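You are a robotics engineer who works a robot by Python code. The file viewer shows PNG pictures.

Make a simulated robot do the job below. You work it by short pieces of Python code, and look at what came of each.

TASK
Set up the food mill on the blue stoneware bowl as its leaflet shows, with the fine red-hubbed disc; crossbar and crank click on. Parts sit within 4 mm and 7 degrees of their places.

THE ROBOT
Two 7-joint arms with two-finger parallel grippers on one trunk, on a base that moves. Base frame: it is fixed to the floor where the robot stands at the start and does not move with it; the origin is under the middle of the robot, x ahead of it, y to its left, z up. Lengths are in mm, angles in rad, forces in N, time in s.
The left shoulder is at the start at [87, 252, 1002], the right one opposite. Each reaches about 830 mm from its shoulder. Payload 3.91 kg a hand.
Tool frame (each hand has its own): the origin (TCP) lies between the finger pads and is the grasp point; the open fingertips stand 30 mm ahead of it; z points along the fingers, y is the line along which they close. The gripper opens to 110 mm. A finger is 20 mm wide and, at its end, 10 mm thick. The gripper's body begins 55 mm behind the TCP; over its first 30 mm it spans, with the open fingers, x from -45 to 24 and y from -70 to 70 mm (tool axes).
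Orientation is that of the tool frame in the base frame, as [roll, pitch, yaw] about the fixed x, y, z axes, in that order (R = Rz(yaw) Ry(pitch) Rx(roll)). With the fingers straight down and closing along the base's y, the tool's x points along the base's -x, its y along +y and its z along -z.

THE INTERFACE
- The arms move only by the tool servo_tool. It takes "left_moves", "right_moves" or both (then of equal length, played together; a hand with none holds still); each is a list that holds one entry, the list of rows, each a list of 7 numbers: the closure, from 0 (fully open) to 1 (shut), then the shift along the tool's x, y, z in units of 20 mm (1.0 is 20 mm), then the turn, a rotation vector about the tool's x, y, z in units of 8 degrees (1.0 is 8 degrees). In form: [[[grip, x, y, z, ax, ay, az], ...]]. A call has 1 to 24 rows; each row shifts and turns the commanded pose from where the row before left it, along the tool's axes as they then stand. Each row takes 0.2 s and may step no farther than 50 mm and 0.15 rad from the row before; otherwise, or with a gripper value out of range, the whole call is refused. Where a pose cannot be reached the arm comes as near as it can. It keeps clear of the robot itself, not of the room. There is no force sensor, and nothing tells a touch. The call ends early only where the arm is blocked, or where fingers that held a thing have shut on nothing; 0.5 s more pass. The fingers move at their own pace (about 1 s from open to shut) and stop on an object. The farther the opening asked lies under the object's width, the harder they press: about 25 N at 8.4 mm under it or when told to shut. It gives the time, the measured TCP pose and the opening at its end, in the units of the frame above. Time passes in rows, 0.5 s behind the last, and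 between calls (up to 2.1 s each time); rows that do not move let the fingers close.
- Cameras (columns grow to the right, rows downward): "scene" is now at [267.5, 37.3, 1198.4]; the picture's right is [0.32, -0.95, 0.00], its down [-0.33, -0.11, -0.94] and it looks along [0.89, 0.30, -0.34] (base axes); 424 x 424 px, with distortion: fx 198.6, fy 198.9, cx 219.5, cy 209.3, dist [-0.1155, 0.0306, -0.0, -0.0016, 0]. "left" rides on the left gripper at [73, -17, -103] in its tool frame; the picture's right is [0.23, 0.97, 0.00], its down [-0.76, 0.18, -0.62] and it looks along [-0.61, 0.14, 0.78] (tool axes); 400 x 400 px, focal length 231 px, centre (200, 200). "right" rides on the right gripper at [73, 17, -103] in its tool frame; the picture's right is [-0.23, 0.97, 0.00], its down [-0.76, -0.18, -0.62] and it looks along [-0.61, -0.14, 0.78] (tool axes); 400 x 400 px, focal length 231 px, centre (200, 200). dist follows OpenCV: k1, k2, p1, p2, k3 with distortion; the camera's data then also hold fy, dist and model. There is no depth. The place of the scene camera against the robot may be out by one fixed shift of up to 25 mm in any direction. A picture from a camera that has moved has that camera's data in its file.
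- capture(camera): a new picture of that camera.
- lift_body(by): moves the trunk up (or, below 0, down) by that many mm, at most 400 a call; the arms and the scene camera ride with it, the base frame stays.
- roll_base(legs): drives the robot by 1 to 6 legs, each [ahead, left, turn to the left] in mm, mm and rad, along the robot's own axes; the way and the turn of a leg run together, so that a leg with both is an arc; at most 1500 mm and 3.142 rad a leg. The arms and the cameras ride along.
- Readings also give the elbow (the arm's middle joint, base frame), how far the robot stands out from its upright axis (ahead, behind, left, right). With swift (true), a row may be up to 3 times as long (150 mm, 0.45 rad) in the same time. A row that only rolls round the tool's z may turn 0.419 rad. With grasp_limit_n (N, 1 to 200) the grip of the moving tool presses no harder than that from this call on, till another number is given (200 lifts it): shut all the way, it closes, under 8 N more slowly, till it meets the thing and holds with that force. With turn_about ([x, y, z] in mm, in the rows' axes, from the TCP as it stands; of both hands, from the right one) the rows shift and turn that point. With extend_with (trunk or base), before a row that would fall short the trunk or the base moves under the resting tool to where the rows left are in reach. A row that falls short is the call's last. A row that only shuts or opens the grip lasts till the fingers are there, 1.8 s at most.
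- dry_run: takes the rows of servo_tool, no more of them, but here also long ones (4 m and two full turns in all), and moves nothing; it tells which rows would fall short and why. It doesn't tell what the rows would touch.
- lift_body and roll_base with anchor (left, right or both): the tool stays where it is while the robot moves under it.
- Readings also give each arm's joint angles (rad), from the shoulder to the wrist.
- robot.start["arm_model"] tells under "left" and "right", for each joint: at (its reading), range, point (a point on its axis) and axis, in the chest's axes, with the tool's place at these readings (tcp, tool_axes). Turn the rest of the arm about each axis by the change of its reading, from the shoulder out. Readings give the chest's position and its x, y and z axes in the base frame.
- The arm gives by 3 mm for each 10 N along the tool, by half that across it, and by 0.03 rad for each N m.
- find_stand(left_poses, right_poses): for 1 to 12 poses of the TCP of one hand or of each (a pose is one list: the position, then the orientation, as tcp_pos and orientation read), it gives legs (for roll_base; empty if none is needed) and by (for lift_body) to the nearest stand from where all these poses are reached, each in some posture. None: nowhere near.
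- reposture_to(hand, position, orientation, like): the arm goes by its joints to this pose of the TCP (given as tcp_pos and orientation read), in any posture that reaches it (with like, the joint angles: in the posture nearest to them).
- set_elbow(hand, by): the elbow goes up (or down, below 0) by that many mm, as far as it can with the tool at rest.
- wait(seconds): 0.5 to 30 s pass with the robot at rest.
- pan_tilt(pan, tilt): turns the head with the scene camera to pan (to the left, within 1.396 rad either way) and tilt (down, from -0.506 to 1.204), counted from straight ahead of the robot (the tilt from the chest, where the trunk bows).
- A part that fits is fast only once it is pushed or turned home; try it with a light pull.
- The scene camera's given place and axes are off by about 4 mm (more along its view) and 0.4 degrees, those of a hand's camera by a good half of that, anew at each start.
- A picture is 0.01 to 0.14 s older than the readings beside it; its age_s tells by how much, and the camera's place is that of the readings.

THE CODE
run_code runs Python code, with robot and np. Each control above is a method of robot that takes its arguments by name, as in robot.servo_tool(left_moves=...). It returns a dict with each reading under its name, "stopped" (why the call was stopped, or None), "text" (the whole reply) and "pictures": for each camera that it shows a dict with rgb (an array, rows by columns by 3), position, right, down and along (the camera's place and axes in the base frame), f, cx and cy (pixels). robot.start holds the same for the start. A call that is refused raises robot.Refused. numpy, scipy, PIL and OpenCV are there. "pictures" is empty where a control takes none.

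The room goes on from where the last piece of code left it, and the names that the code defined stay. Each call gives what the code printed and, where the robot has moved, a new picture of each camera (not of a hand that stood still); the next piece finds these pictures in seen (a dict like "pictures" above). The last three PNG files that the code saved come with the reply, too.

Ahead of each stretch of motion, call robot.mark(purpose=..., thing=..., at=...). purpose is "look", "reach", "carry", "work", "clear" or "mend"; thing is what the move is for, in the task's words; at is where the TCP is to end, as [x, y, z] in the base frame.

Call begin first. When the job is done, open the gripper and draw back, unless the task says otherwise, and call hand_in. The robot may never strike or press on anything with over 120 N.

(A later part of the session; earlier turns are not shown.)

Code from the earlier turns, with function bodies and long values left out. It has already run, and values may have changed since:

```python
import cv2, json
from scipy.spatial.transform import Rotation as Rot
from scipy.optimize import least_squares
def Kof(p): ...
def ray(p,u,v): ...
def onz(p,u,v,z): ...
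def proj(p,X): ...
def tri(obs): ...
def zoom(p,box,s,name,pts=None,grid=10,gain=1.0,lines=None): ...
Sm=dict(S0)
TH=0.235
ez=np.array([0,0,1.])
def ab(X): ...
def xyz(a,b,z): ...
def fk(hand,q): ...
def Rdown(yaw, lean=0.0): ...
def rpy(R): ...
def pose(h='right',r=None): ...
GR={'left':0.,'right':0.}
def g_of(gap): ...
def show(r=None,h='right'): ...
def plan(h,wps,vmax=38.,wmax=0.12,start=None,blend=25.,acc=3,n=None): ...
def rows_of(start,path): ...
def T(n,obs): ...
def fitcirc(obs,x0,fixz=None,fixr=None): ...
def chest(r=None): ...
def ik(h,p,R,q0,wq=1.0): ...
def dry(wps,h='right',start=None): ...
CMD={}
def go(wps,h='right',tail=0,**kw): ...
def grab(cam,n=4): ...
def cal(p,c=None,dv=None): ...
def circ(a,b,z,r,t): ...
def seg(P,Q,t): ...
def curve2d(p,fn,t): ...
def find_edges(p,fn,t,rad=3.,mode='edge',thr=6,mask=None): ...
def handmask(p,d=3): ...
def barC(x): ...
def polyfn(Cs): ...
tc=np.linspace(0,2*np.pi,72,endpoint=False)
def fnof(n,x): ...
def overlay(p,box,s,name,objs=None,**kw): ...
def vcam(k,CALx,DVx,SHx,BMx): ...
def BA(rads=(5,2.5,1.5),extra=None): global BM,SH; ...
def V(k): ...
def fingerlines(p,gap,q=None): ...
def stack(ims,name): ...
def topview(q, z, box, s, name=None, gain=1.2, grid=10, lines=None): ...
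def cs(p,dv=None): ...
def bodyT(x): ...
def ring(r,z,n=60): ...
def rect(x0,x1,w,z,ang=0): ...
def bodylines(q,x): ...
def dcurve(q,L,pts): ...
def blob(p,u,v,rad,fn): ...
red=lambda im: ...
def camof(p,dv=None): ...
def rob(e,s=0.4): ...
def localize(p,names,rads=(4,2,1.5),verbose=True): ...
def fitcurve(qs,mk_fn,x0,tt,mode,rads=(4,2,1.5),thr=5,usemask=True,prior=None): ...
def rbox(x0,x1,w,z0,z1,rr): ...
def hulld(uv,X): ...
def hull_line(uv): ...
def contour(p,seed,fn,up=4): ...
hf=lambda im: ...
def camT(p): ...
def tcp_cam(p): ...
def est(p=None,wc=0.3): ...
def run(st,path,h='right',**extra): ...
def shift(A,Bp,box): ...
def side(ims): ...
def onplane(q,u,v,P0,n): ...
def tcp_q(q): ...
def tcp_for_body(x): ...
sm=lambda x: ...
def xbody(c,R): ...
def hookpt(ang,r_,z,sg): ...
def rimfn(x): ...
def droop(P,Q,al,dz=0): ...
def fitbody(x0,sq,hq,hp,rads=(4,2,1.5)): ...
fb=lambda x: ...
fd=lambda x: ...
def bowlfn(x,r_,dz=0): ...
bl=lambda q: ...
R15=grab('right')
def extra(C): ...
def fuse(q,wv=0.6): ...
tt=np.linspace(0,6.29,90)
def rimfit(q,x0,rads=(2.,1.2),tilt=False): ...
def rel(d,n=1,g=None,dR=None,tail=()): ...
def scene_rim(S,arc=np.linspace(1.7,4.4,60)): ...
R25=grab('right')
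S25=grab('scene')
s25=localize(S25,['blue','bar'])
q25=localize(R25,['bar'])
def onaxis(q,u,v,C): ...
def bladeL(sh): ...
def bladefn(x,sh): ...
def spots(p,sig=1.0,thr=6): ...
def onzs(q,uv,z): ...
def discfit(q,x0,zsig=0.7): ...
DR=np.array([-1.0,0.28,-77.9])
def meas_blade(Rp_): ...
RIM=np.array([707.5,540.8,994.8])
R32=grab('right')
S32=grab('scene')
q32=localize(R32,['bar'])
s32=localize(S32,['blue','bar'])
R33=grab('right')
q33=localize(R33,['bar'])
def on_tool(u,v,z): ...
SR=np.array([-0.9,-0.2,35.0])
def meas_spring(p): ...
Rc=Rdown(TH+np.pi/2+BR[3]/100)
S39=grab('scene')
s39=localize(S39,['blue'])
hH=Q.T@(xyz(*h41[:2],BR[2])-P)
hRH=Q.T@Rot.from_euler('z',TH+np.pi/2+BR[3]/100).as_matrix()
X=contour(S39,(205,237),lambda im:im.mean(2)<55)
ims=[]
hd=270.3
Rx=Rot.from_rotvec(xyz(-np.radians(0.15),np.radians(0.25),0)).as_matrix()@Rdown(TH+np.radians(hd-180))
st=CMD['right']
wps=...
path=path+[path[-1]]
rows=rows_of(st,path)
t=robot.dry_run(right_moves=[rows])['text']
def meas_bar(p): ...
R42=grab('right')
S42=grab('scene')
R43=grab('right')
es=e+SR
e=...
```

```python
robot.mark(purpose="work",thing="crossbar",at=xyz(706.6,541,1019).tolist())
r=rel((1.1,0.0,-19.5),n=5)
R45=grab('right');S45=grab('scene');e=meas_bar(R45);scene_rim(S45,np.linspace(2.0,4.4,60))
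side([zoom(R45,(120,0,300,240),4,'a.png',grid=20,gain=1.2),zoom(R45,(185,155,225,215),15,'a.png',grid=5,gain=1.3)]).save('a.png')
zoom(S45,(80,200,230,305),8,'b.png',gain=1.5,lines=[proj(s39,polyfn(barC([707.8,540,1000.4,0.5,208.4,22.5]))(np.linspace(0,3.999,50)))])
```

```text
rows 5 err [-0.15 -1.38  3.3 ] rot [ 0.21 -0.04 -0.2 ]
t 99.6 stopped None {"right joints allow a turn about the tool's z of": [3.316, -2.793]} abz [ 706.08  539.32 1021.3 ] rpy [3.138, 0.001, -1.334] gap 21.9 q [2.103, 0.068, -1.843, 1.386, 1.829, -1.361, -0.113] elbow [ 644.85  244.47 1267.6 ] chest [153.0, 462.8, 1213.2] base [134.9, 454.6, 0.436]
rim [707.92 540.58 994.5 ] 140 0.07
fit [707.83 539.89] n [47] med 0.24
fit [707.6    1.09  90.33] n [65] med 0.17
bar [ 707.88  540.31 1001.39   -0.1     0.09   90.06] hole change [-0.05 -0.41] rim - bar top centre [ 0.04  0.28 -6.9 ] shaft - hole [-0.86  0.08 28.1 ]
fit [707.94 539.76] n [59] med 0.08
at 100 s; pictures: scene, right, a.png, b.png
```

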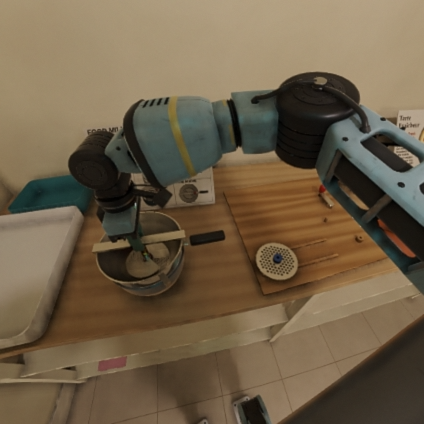

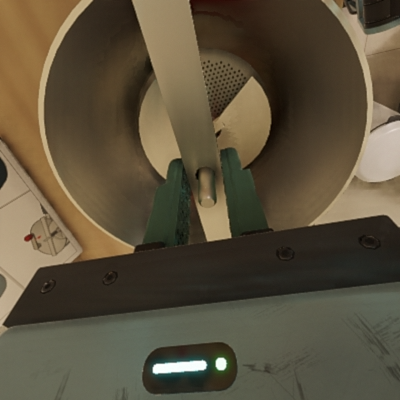

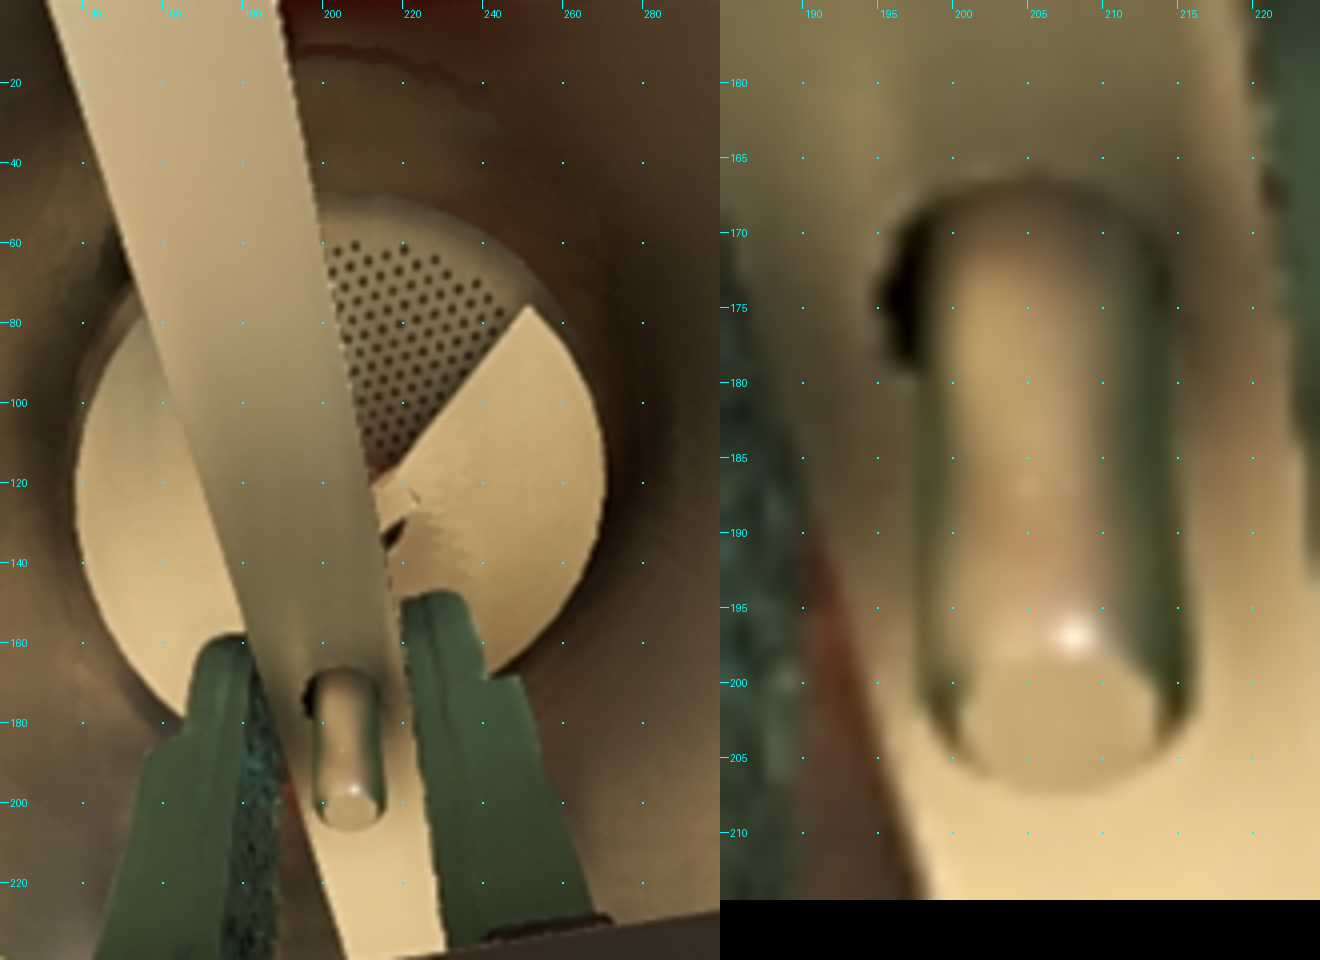

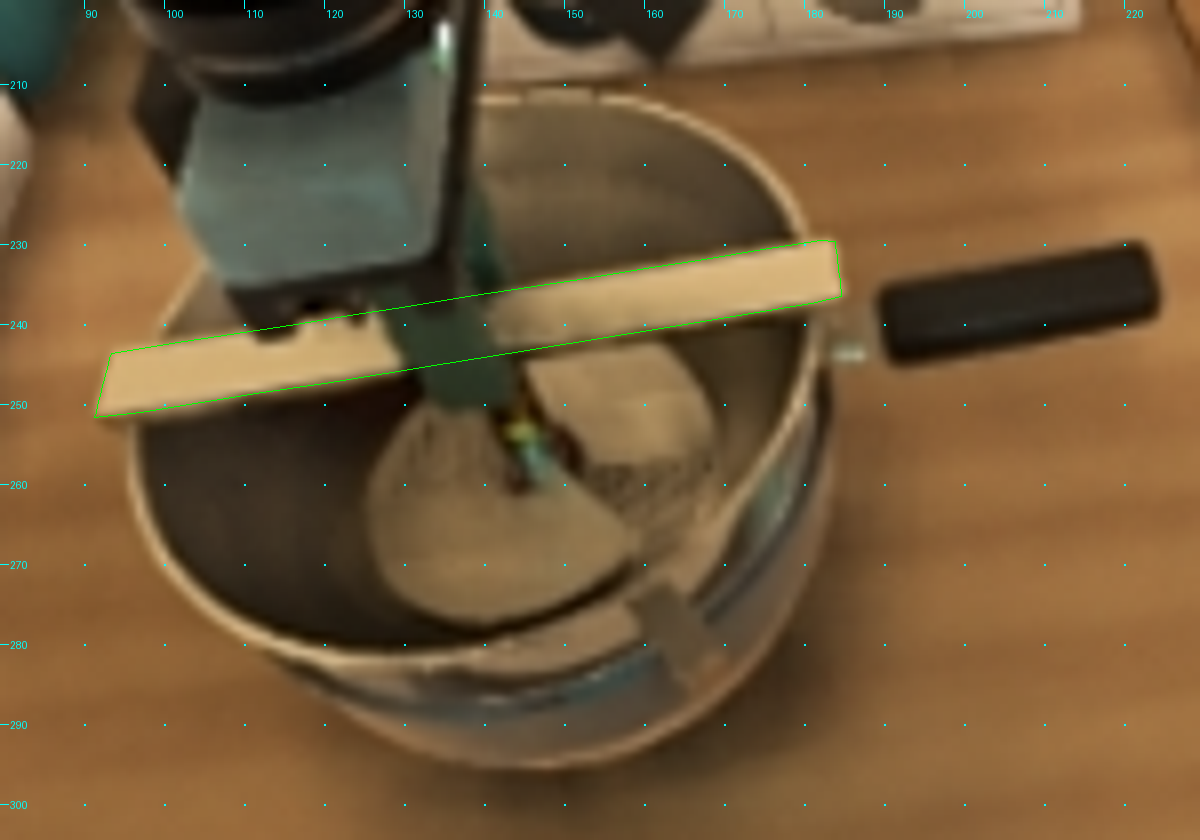

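```python
r=rel((0,0,-5.5),n=3)
R46=grab('right');e=meas_bar(R46)
r=rel((0,0,12),n=4)
R47=grab('right');S47=grab('scene');e=meas_bar(R47);scene_rim(S47,np.linspace(2.0,4.4,60))
side([zoom(p,(185,155,225,215),11,'a.png',grid=5,gain=1.3) for p in(R45,R46,R47)]).save('a.png')
```

```text
rows 3 err [-0.15 -1.38  8.8 ] rot [ 0.21 -0.16 -0.2 ]
t 100.3 stopped None {"right joints allow a turn about the tool's z of": [3.316, -2.793]} abz [ 706.08  539.32 1021.3 ] rpy [3.14, 0.001, -1.334] gap 21.9 q [2.101, 0.068, -1.841, 1.386, 1.827, -1.363, -0.113] elbow [ 644.87  242.   1266.5 ] chest [151.5, 463.3, 1211.9] base [134.9, 454.6, 0.436]
rim [707.86 540.59 994.46] 141 0.07
fit [707.74 539.9 ] n [52] med 0.31
fit [707.55   1.2   90.34] n [66] med 0.16
bar [ 707.82  540.31 1001.35   -0.07    0.07   90.05] hole change [-0.08 -0.41] rim - bar top centre [ 0.04  0.28 -6.89] shaft - hole [-0.86  0.08 28.11]
rows 4 err [-0.66 -3.11 -1.7 ] rot [ 0.38  0.07 -0.03]
t 101.5 stopped None {"right joints allow a turn about the tool's z of": [3.316, -2.793]} abz [ 705.57  537.59 1022.8 ] rpy [3.136, 0.004, -1.331] gap 21.9 q [2.107, 0.077, -1.834, 1.398, 1.829, -1.367, -0.11] elbow [ 645.3   240.35 1271.3 ] chest [153.4, 464.2, 1212.1] base [134.9, 454.6, 0.436]
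rim [706.9  539.06 998.27] 139 0.11
fit [706.97 538.21] n [43] med 0.2
fit [706.68   1.36  90.38] n [66] med 0.15
bar [ 706.97  538.6  1005.16    0.13    0.2    90.1 ] hole change [ 0.   -0.39] rim - bar top centre [-0.07  0.46 -6.9 ] shaft - hole [-0.97  0.26 28.1 ]
fit [708.39 539.5 ] n [59] med 0.09
at 101 s; pictures: scene, right, a.png
```

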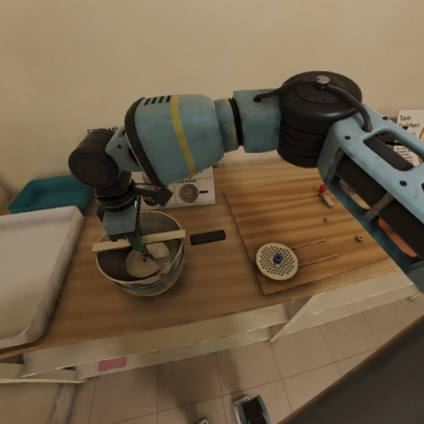

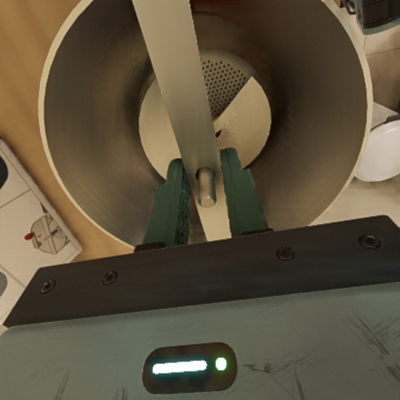

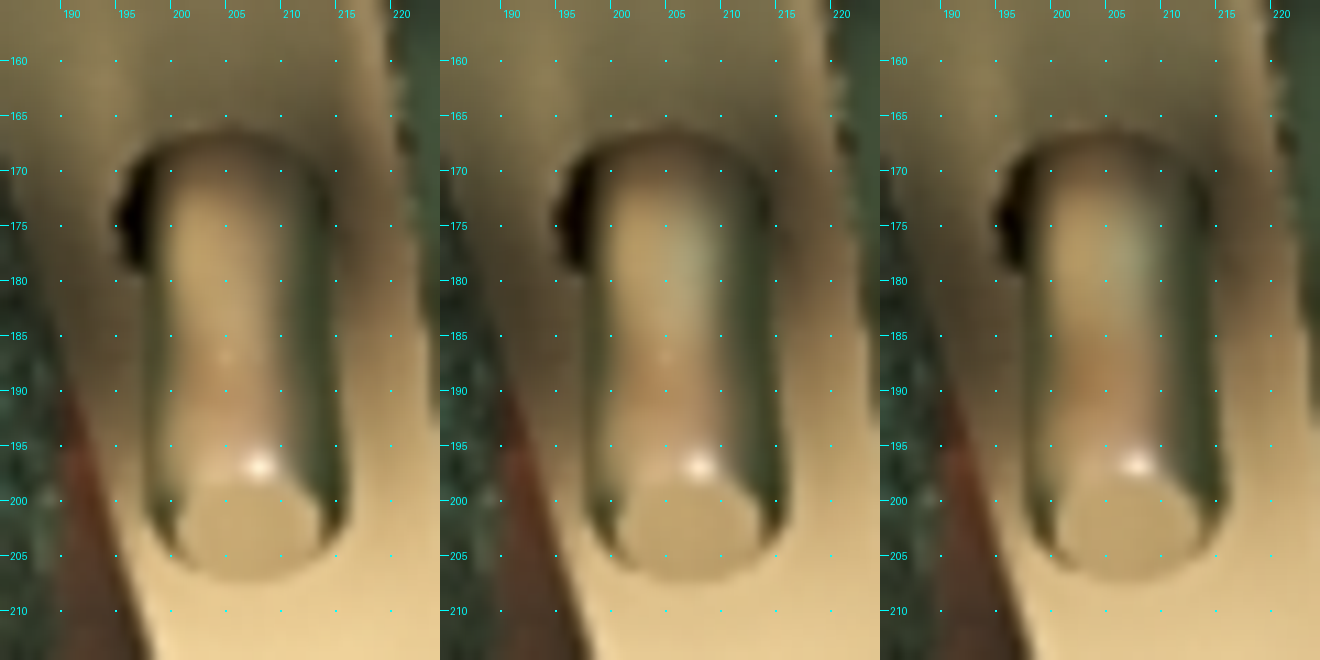

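```python
for S in(S45,S47):
    s=cs(S,localize(S,['blue'],verbose=False)['dv'])
    fitcurve([s],lambda x:polyfn(barC([*x[:4],208.4,22.5])),[707.8,540,1000.4,0.5],np.r_[np.linspace(.2,.8,12),1+np.linspace(.03,.3,20),1+np.linspace(.62,.97,20),2+np.linspace(.2,.8,12),3+np.linspace(.03,.38,20)],'up',rads=(1.5,1.2),thr=10)
    fitcurve([s],lambda x:(lambda t:circ(*x,97,t)),[707.8,540,994.3],np.r_[np.linspace(1.9,4.45,80),np.linspace(5.1,6.2,30)],'bright',rads=(2,1.2),thr=3)
def ecc(A,Bp,box):
    g=lambda p:cv2.cvtColor(np.asarray(p['rgb'],np.float32),cv2.COLOR_RGB2GRAY)
    W=np.float32([[1,0,box[0]],[0,1,box[1]]]);cc,W=cv2.findTransformECC(g(A)[box[1]:box[3],box[0]:box[2]],g(Bp),W,cv2.MOTION_TRANSLATION,(3,100,1e-6),None,3);return W[:,2]-box[:2],round(cc,3)
print('scene handle',ecc(S45,S47,(186,226,230,250)),'leaflet',ecc(S45,S47,(175,178,212,205)),'bowl',ecc(S45,S47,(128,290,160,300)),'blue',ecc(S45,S47,(255,240,300,282)))
q45=cal(R45);print('hand cam leaflet',ecc(R45,R47,(2,190,40,255)))
X=xyz(965,650,885);u0=proj(q45,X)[0];print(u0,[proj(q45,X-xyz(*d))[0]-u0 for d in np.eye(3)])
```

```text
fit [ 707.58  539.7  1000.96    0.5 ] n [84] med 0.09
fit [708.3  540.04 993.52] n [108] med 0.08
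fit [ 707.12  539.05 1003.43    0.36] n [84] med 0.11
fit [707.45 538.89 996.25] n [109] med 0.08
scene handle (array([ 0.54, -0.41]), 0.996) leaflet (array([ 0.02, -0.07]), 0.997) bowl (array([-0.08,  0.05]), 0.992) blue (array([0.18, 0.06]), 0.998)
hand cam leaflet (array([ 0.4 , -1.17]), 0.995)
[ 46.44 228.11] [array([ 0.61, -0.11]), array([-0.43, -0.47]), array([ 0.35, -0.49])]
at 101 s; pictures: none, as the robot has not moved
```

```python
r=rel((1.2,0.0,-4.0),n=2)
R48=grab('right');S48=grab('scene');e=meas_bar(R48);scene_rim(S48,np.linspace(2.0,4.4,60))
box=(805,925,-120,-65)
side([topview(q,876,box,6,gain=1.3) for q in(q32,q33,q25,V('R2'))]).save('a.png')
side([zoom(R33,(0,70,110,160),6.5,'b.png',gain=1.4),zoom(R25,(228,192,272,242),12,'b.png',grid=5,gain=1.4)]).save('b.png')
side([zoom(S48,(305,175,345,215),14,'c.png',grid=5,gain=1.6),zoom(Sm,(240,218,275,258),14,'c.png',grid=5,gain=1.5)]).save('c.png')
```

```text
rows 2 err [-0.26 -1.13  0.9 ] rot [ 0.26 -0.04 -0.03]
t 102.3 stopped None {"right joints allow a turn about the tool's z of": [3.316, -2.793]} abz [ 707.17  539.57 1021.4 ] rpy [3.138, 0.002, -1.331] gap 21.9 q [2.1, 0.07, -1.836, 1.386, 1.824, -1.367, -0.113] elbow [ 646.39  240.61 1262.4 ] chest [153.4, 464.3, 1212.3] base [134.9, 454.6, 0.436]
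rim [708.31 540.94 994.22] 139 0.07
fit [708.28 540.28] n [50] med 0.27
fit [707.99   1.21  90.4 ] n [65] med 0.14
bar [ 708.31  540.65 1001.12   -0.07    0.14   90.1 ] hole change [-0.04 -0.37] rim - bar top centre [-0.    0.29 -6.9 ] shaft - hole [-0.9   0.09 28.1 ]
fit [709.18 539.7 ] n [56] med 0.07
at 102 s; pictures: scene, right, a.png, b.png, c.png
```

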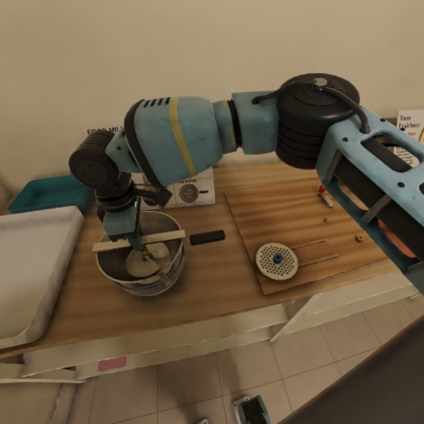

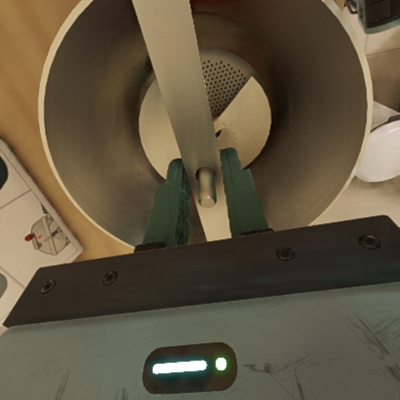

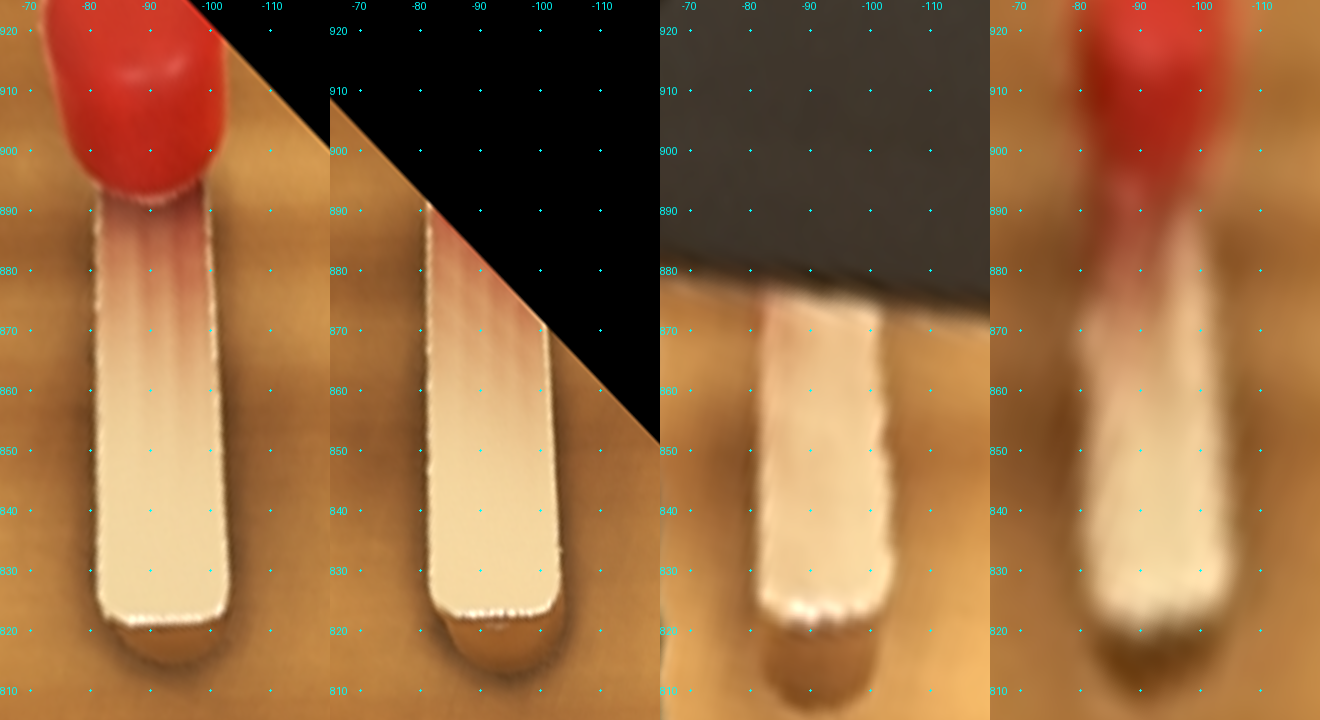

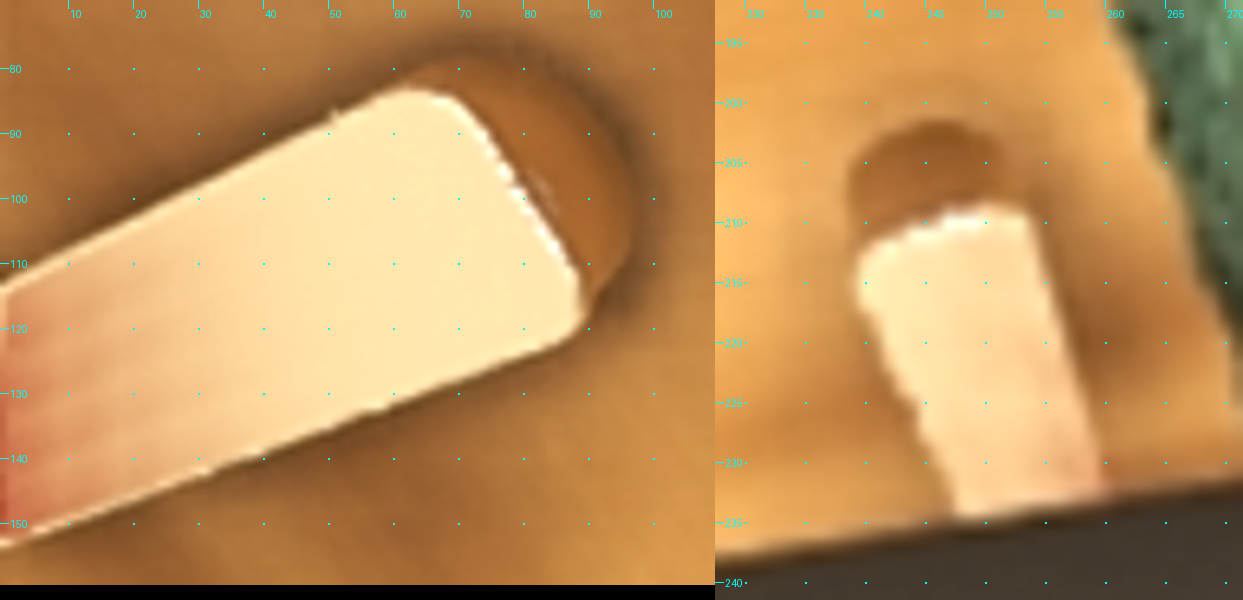

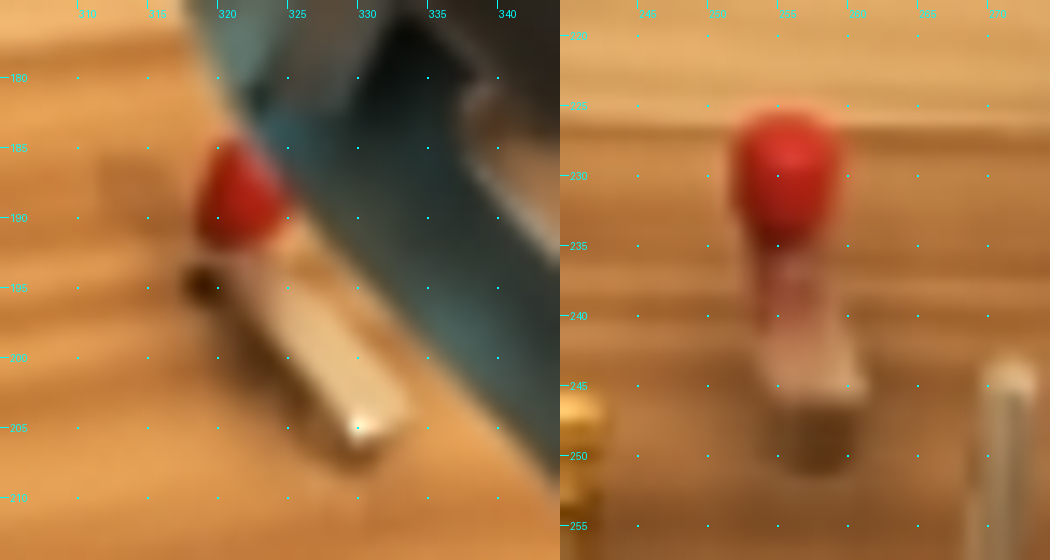

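```python
def armfn(x,sh):
    c,R=bodyT(x);x0,w0,w1=sh;return polyfn([c+R@v for v in([x0,-w0,0],[65,-w1,0],[65,w1,0],[x0,w0,0])])
tarm=np.r_[np.linspace(.1,.8,30),2+np.linspace(.2,.9,30),3+np.linspace(.25,.75,12)]
qs=[q32,q33,q25,V('R2'),V('S4')]
ca=fitcurve(qs,lambda x:armfn([x[0],x[1],x[2],0,x[6],x[3]],[-11,x[4],x[5]]),[833,-92.3,876,2,11,9,0],tarm,'up',rads=(2.5,1.5),thr=8,prior=[5,5,5,5,2,2,1])
ch=fitcurve([q32,q33,q25],lambda x:(lambda t:circ(x[0],x[1],x[3],x[2],t)),[833,-92.3,11,858.3],np.linspace(2.3,4.1,40),'edge',rads=(2,1.2),thr=2,prior=[5,5,1,0.7])
hubL=lambda q:[proj(q,circ(ch[0],ch[1],ch[3],ch[2],tt)),proj(q,armfn([*ca[:3],0,ca[6],ca[3]],[-11,ca[4],ca[5]])(np.linspace(0,3.999,41)))]
stack([side([zoom(R33,(0,70,110,160),6.5,'b.png',gain=1.3,lines=hubL(q33)),zoom(R25,(228,192,272,242),11,'b.png',grid=5,gain=1.2,lines=hubL(q25))]),zoom(R32,(0,55,135,150),7,'b.png',gain=1.3,lines=hubL(q32))],'b.png')
Rk=Rdown(TH+np.pi+np.radians(ca[3]))
W=[(xyz(707,540,1085),Rx),(xyz(770,220,1060),Rdown(TH+2.3)),(xyz(833,-92,960),Rk),(xyz(833,-92,893),Rk)]
print(dry(W));q=np.array(r['right_joint angles']);st=pose()
for p,R in W:
    for pp,RR,_ in plan('right',[(p,R,None)],start=st,n=8)[1]: q,e_,el=ik('right',pp,RR,q)
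    st=(p,R);print(q,round(e_,2),el)
```

```text
fit [831.39 -92.42 878.1    1.68  11.07   9.21  -0.62] n [72, 60, 47, 72, 71] med 0.19
fit [831.73 -92.56  10.64 858.6 ] n [40, 34, 40] med 0.23
right hand would fall short: row 3, 4 (row 3: joint 7 at its end (1 is at the shoulder); short by 9.0 mm and 0.017 rad; another posture of the arm reaches the last pose; with extend_with the robot looks for a place from which the rows are in reach)
[ 2.18  0.08 -1.75  1.36  1.88 -1.49 -0.13] 0.0 [ 641.1   239.71 1293.25]
[ 2.18  0.93 -1.82  1.78  1.73 -1.52 -1.27] 0.0 [ 586.9   -28.2  1261.86]
[ 1.79  1.23 -1.6   1.18  1.57 -1.43 -3.  ] 10.92 [ 521.26  -97.98 1190.42]
[ 1.64  1.19 -1.59  1.13  1.57 -1.28 -3.  ] 14.47 [ 527.63  -90.85 1166.99]
at 102 s; pictures: scene, b.png
```

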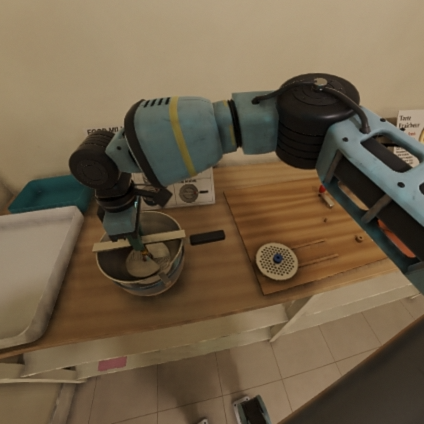

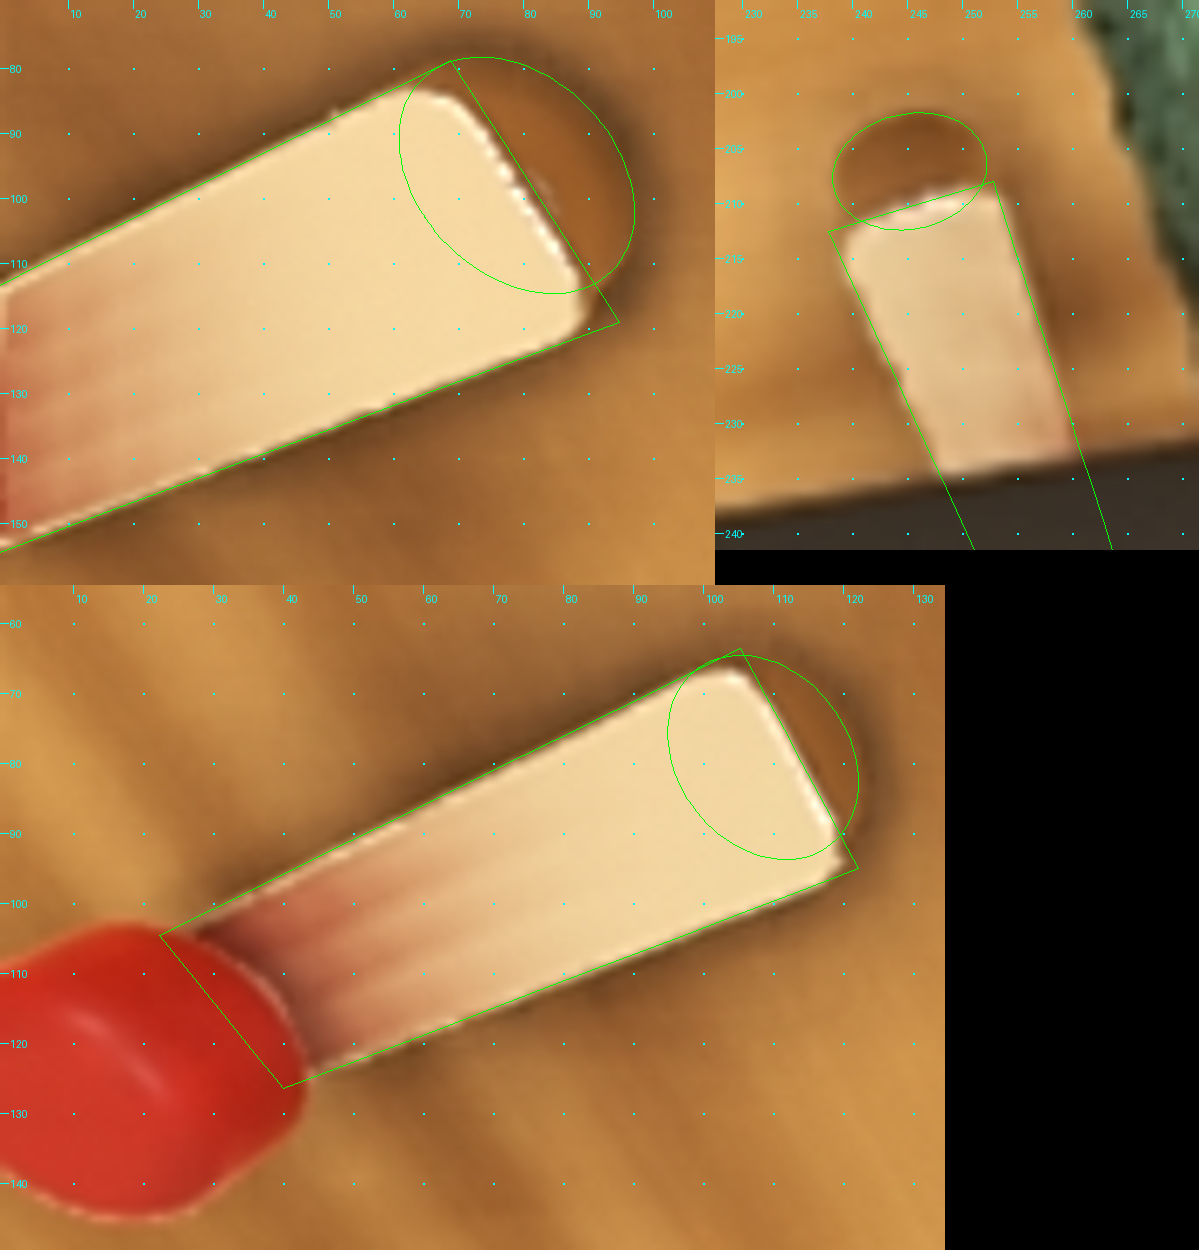

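```python
Rk=Rdown(TH+np.radians(ca[3]));Rk2=Rdown(TH+np.radians(hd-360))
W=[(xyz(707,540,1085),Rx),(xyz(770,220,1060),Rdown(TH+0.8)),(xyz(833,-92,960),Rk),(xyz(833,-92,893),Rk),(xyz(833,-92,960),Rk),(xyz(770,220,1090),Rdown(TH-0.8)),(xyz(707,540,1095),Rk2),(xyz(707,540,1040),Rk2)]
print(dry(W));q=np.array(r['right_joint angles']);st=pose()
for p,R in W:
    for pp,RR,_ in plan('right',[(p,R,None)],start=st,n=8)[1]: q,e_,el=ik('right',pp,RR,q)
    st=(p,R);print(q,round(e_,2),el)
for extra_ in(5,10,15,25): print(extra_,dry(W[:6]+[(xyz(707,540,1095),Rdown(TH+np.radians(hd-360-extra_))),(xyz(707,540,1040),Rdown(TH+np.radians(hd-360-extra_)))]))
```

```text
every row is in reach
[ 2.18  0.08 -1.75  1.36  1.88 -1.49 -0.13] 0.0 [ 641.1   239.71 1293.25]
[ 2.22  0.92 -1.87  1.78  1.75 -1.49  0.23] 0.0 [ 586.12  -27.16 1268.75]
[ 1.94  1.2  -1.83  1.12  1.68 -1.38  0.07] 0.0 [ 529.22  -92.49 1204.57]
[ 1.73  1.16 -1.74  1.04  1.68 -1.26  0.04] 0.0 [ 538.25  -83.34 1174.14]
[ 1.83  1.21 -1.66  1.12  1.62 -1.42  0.07] 0.0 [ 527.48  -93.54 1193.76]
[ 2.17  0.93 -1.72  1.77  1.75 -1.61  1.83] 0.0 [ 587.07  -27.92 1262.  ]
[ 2.37  0.02 -2.    1.36  2.14 -1.31  2.92] 0.0 [ 618.11  251.03 1347.14]
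[ 2.39 -0.05 -2.19  1.39  2.25 -1.12  2.88] 0.0 [ 611.62  271.14 1347.82]
5 every row is in reach
10 every row is in reach
15 every row is in reach
25 right hand would fall short: row 7, 8 (row 7: the arm would meet the robot's body; short by 6.0 mm and 0.017 rad; another posture of the arm reaches the last pose; with extend_with the robot looks for a place from which the rows are in reach)
at 102 s; pictures: scene
```

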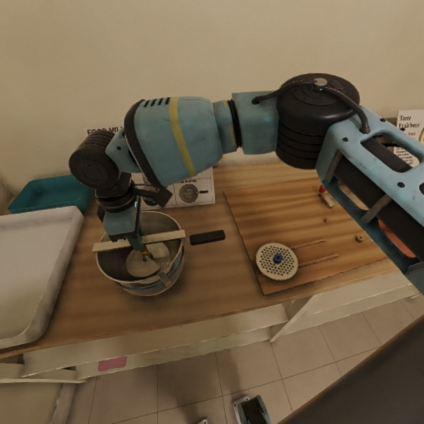

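```python
robot.mark(purpose="clear",thing="crossbar",at=xyz(707,540,1085).tolist())
P,Q=CMD['right'];GR['right']=g_of(48)
path=[(P,Q,g_of(48))]+plan('right',[(P+xyz(0,0,66),Q,g_of(54))],start=(P,Q),vmax=24,acc=2)[1]
r=run((P,Q),path)
R49=grab('right')
CK=np.array([832.5,-92.5])
robot.mark(purpose="reach",thing="crank",at=xyz(*CK,893).tolist())
r=go([(xyz(720,470,1090),Rdown(TH+1.42),None),(xyz(800,60,1040),Rdown(TH+0.3),None),(xyz(831,-85,985),Rk,g_of(64)),(xyz(*CK,945),Rk,g_of(64))],start=CMD['right'],vmax=44,blend=30,acc=4)
R50=grab('right');S50=grab('scene');q50=cal(R50);s50=localize(S50,['blue'])
q49=cal(R49);m49=rimfit(q49,RIM,rads=(3,2,1.2));d49=discfit(q49,np.r_[m49+DR,0.2]);print(d49[:3]-m49)
ASH=[-11,ca[4],ca[5]]
c50=fitcurve([q50],lambda x:armfn([x[0],x[1],878,0,0,x[2]],ASH),[*ca[:2],ca[3]],tarm,'up',rads=(4,2,1.5),thr=8);print(ab(tcp_q(q50)[0]))
side([zoom(R50,(160,110,270,240),6.5,'a.png',gain=1.3,lines=hubL(q50)),zoom(R49,(180,120,230,165),12,'a.png',grid=5,pts=proj(q49,[xyz(*(m49+SR))]),gain=1.2)]).save('a.png')
zoom(S50,(80,200,230,305),8,'b.png',gain=1.5)
```

```text
rows 5 err [-1.1  -1.65  0.8 ] rot [ 0.26 -0.04 -0.03]
t 104.0 stopped None {"right joints allow a turn about the tool's z of": [3.491, -2.793]} abz [ 706.33  539.05 1087.3 ] rpy [3.138, 0.002, -1.331] gap 53.6 q [2.19, 0.077, -1.768, 1.36, 1.901, -1.47, -0.14] elbow [ 639.09  240.19 1295.7 ] chest [153.0, 464.1, 1212.6] base [134.9, 454.6, 0.436]
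rows 19 err [-0.54 -2.43  0.8 ] rot [ 0.15  0.   -0.04]
t 108.0 stopped None {"right joints allow a turn about the tool's z of": [2.967, -2.967]} abz [831.96 -94.93 945.8 ] rpy [3.139, 0.0, -2.878] gap 62.2 q [2.084, 1.164, -2.121, 1.093, 1.822, -1.272, 0.04] elbow [ 535.39  -86.44 1219.9 ] chest [153.5, 464.2, 1211.6] base [134.9, 454.6, 0.436]
dv [ 0.25 -0.25  0.22 -1.21 -1.51 -0.28] n 72 med 0.01
rim [707.33 541.28 993.47] 189 0.08
disc [706.3  541.42 915.71   0.3 ] 79 0.15
[ -1.03   0.14 -77.76]
fit [831.86 -92.95   1.35] n [72] med 0.25
[831.95 -95.13 944.94]
at 108 s; pictures: scene, right, a.png, b.png
```

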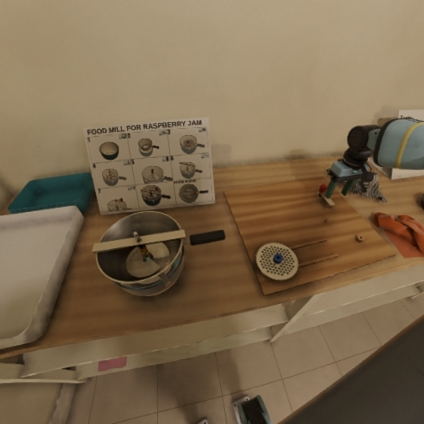

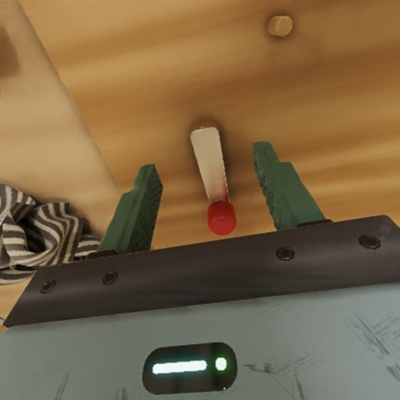

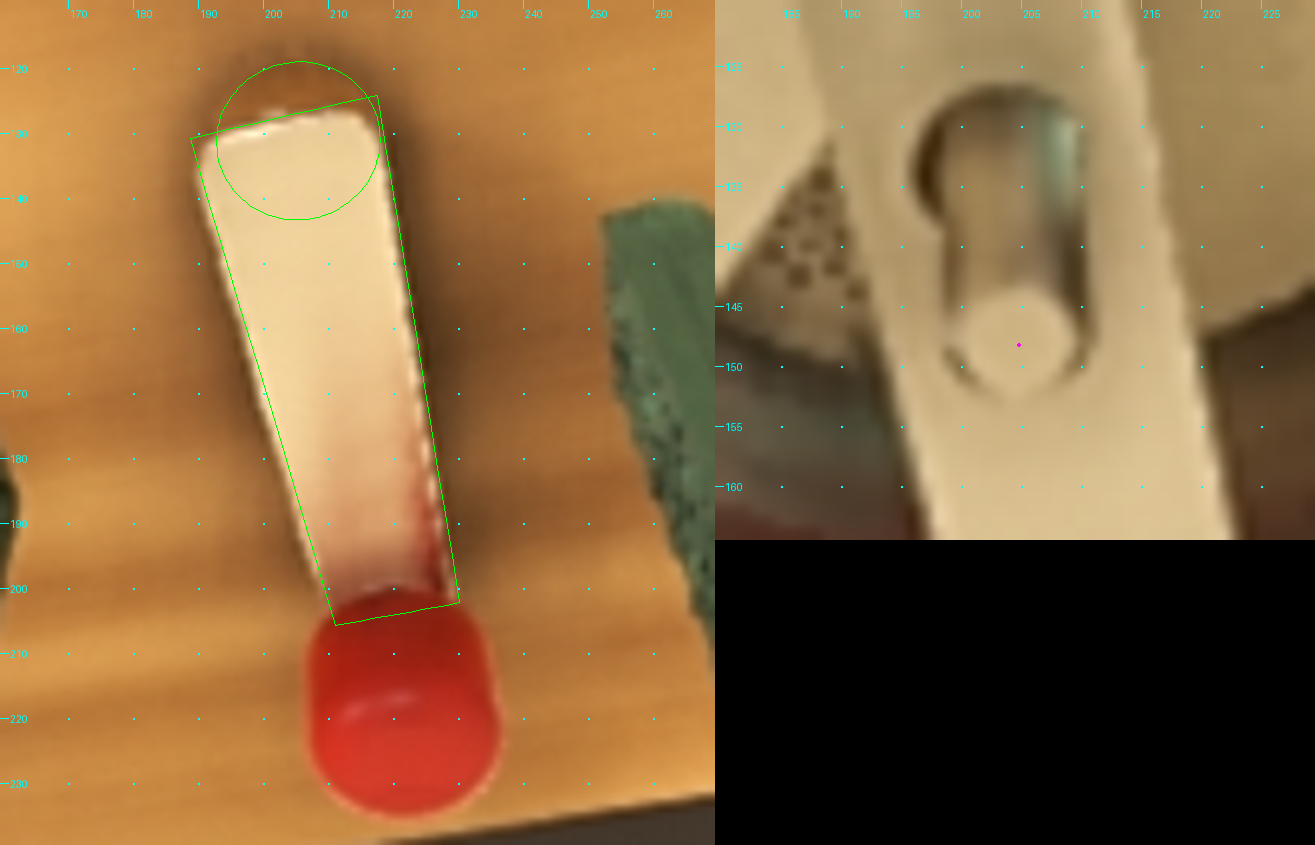

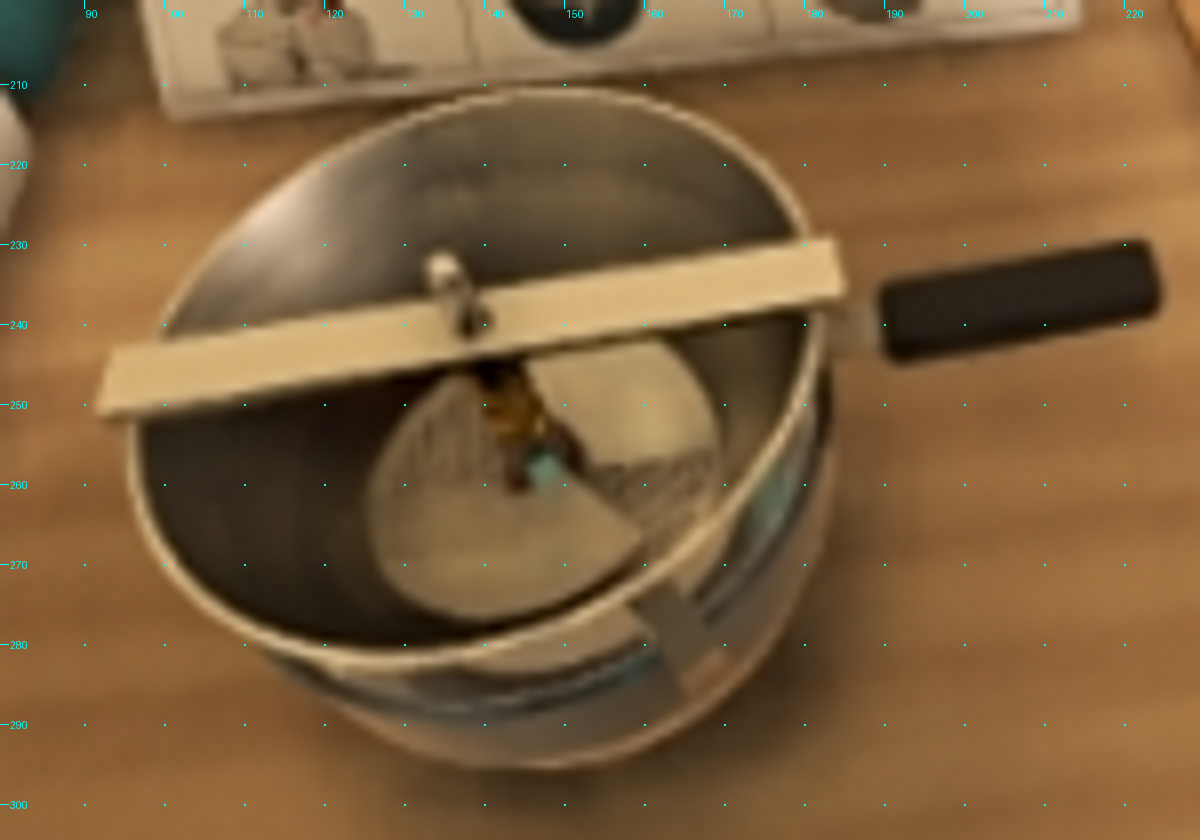

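```python
CMD['right']=(xyz(832.2,-94.3,945.3),Rk)
Pg=xyz(832.8,-92.7,892.7)
r=go([(Pg+ez*20,Rk,g_of(56)),(Pg,Rk,g_of(46))],start=CMD['right'],vmax=14,acc=2,blend=8)
R51=grab('right');q51=cal(R51);P,Q=tcp_q(q51)
c51=fitcurve([q51],lambda x:armfn([x[0],x[1],878,0,0,x[2]],ASH),[*ca[:2],ca[3]],tarm,'up',rads=(4,2,1.5),thr=8);print(ab(P),'arm top in tool',Q.T@(xyz(*c51[:2],878)-P),Q.T@ez)
zoom(R51,(160,125,260,245),9,'a.png',grid=5,gain=1.4,lines=[proj(q51,circ(c51[0]+.3,c51[1],858.5,10.64,tt))])
```

```text
rows 5 err [ 0.78  0.68 -0.8 ] rot [0.26 0.07 0.07]
t 109.4 stopped None {"right joints allow a turn about the tool's z of": [2.967, -2.967]} abz [833.58 -92.02 891.9 ] rpy [3.137, -0.001, -2.876] gap 45.5 q [1.934, 1.117, -2.096, 1.028, 1.861, -1.164, 0.012] elbow [ 548.53  -76.22 1198.1 ] chest [153.4, 464.3, 1211.6] base [134.9, 454.6, 0.436]
fit [832.35 -92.67   1.7 ] n [70] med 0.12
[834.3  -92.   891.15] arm top in tool [ 1.92 -0.7  13.15] [ 0.    0.01 -1.  ]
at 109 s; pictures: scene, right, a.png
```

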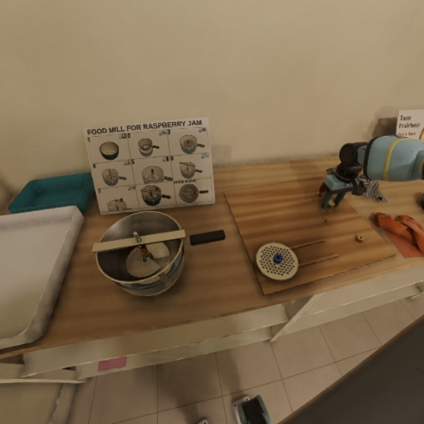

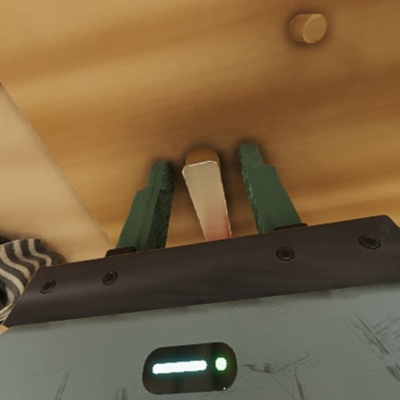

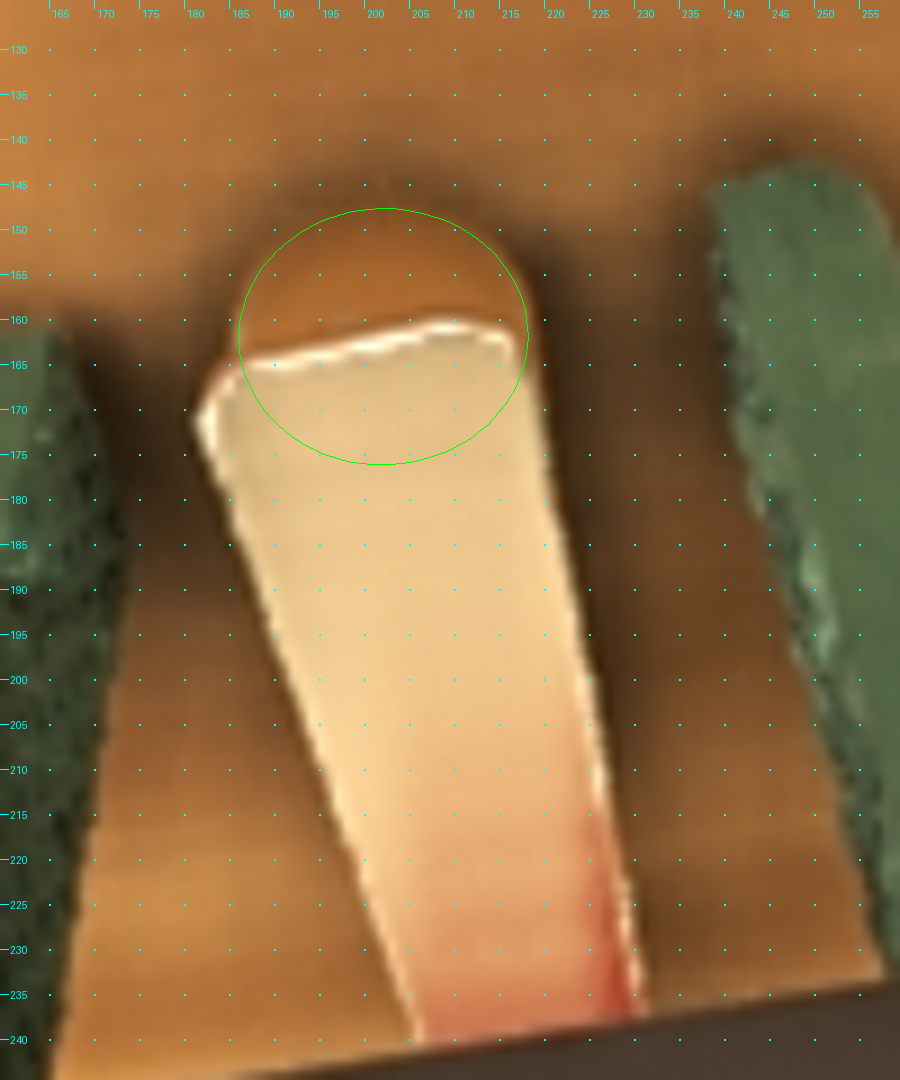

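```python
CMD['right']=(xyz(833.4,-92.3,892.1),Rk)
r=run(CMD['right'],[(*CMD['right'],1.)])
R52=grab('right');q52=cal(R52);P,Q=tcp_q(q52)
c52=fitcurve([q52],lambda x:armfn([x[0],x[1],P[2]-13.6,0,0,x[2]],ASH),c51,tarm,'up',rads=(3,2,1.5),thr=8,usemask=False)
cc,RR=bodyT([*c52[:2],P[2]-13.6,0,0,c52[2]]);kH=Q.T@(cc-P);kRH=Q.T@RR;print(kH,kRH*100)
assert 19<r['right_finger_gap']<25 and abs(c52[2]-c51[2])<3
robot.mark(purpose="carry",thing="crank",at=xyz(707.3,539,1047).tolist())
st=CMD['right'];Rk2=Rdown(TH+np.radians(hd-360-0.8))
wps=[(st[0]+ez*45,Rk,1.),(xyz(818,-20,1020),Rdown(TH-0.15),1.),(xyz(765,240,1100),Rdown(TH-0.85),1.),(xyz(710,525,1108),Rk2,1.),(xyz(707.3,539,1094),Rk2,1.),(xyz(707.3,539,1073),Rk2,1.)]
_,path=plan('right',wps,start=st,vmax=44,blend=25,acc=5);path=path+[path[-1]]
rows=rows_of(st,path);t=robot.dry_run(right_moves=[rows])['text'];print(t,len(rows));assert 'every row' in t
r=run(st,path)
R53=grab('right');S53=grab('scene');q53=cal(R53)
side([zoom(p,(170,115,245,245),8,'a.png',grid=5,gain=1.3) for p in(R52,R53)]).save('a.png')
zoom(S53,(95,190,195,270),11,'b.png',gain=1.5)
```

```text
rows 1 err [ 0.24  0.06 -0.1 ] rot [0.15 0.06 0.07]
t 110.2 stopped None {"right joints allow a turn about the tool's z of": [2.967, -2.967]} abz [833.64 -92.24 892.  ] rpy [3.139, -0.001, -2.876] gap 20.8 q [1.934, 1.119, -2.096, 1.028, 1.861, -1.164, 0.012] elbow [ 549.77  -76.2  1196.9 ] chest [153.4, 464.3, 1211.6] base [134.9, 454.6, 0.436]
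fit [832.49 -92.51   1.72] n [61] med 0.44
[ 1.78 -0.39 13.6 ] [[-100.      0.11    0.36]
 [   0.12  100.      0.55]
 [  -0.36    0.55 -100.  ]]
every row is in reach 23
rows 23 err [-0.27 -0.01  2.6 ] rot [-0.12 -0.38  0.17]
t 115.2 stopped None {"right joints allow a turn about the tool's z of": [0.175, -5.934]} abz [ 707.03  538.99 1075.6 ] rpy [3.135, 0.002, 1.8] gap 20.8 q [2.314, 0.031, -1.981, 1.374, 2.073, -1.304, 2.958] elbow [ 624.52  249.34 1331.1 ] chest [151.7, 463.4, 1213.5] base [134.9, 454.6, 0.436]
at 115 s; pictures: scene, right, a.png, b.png
```

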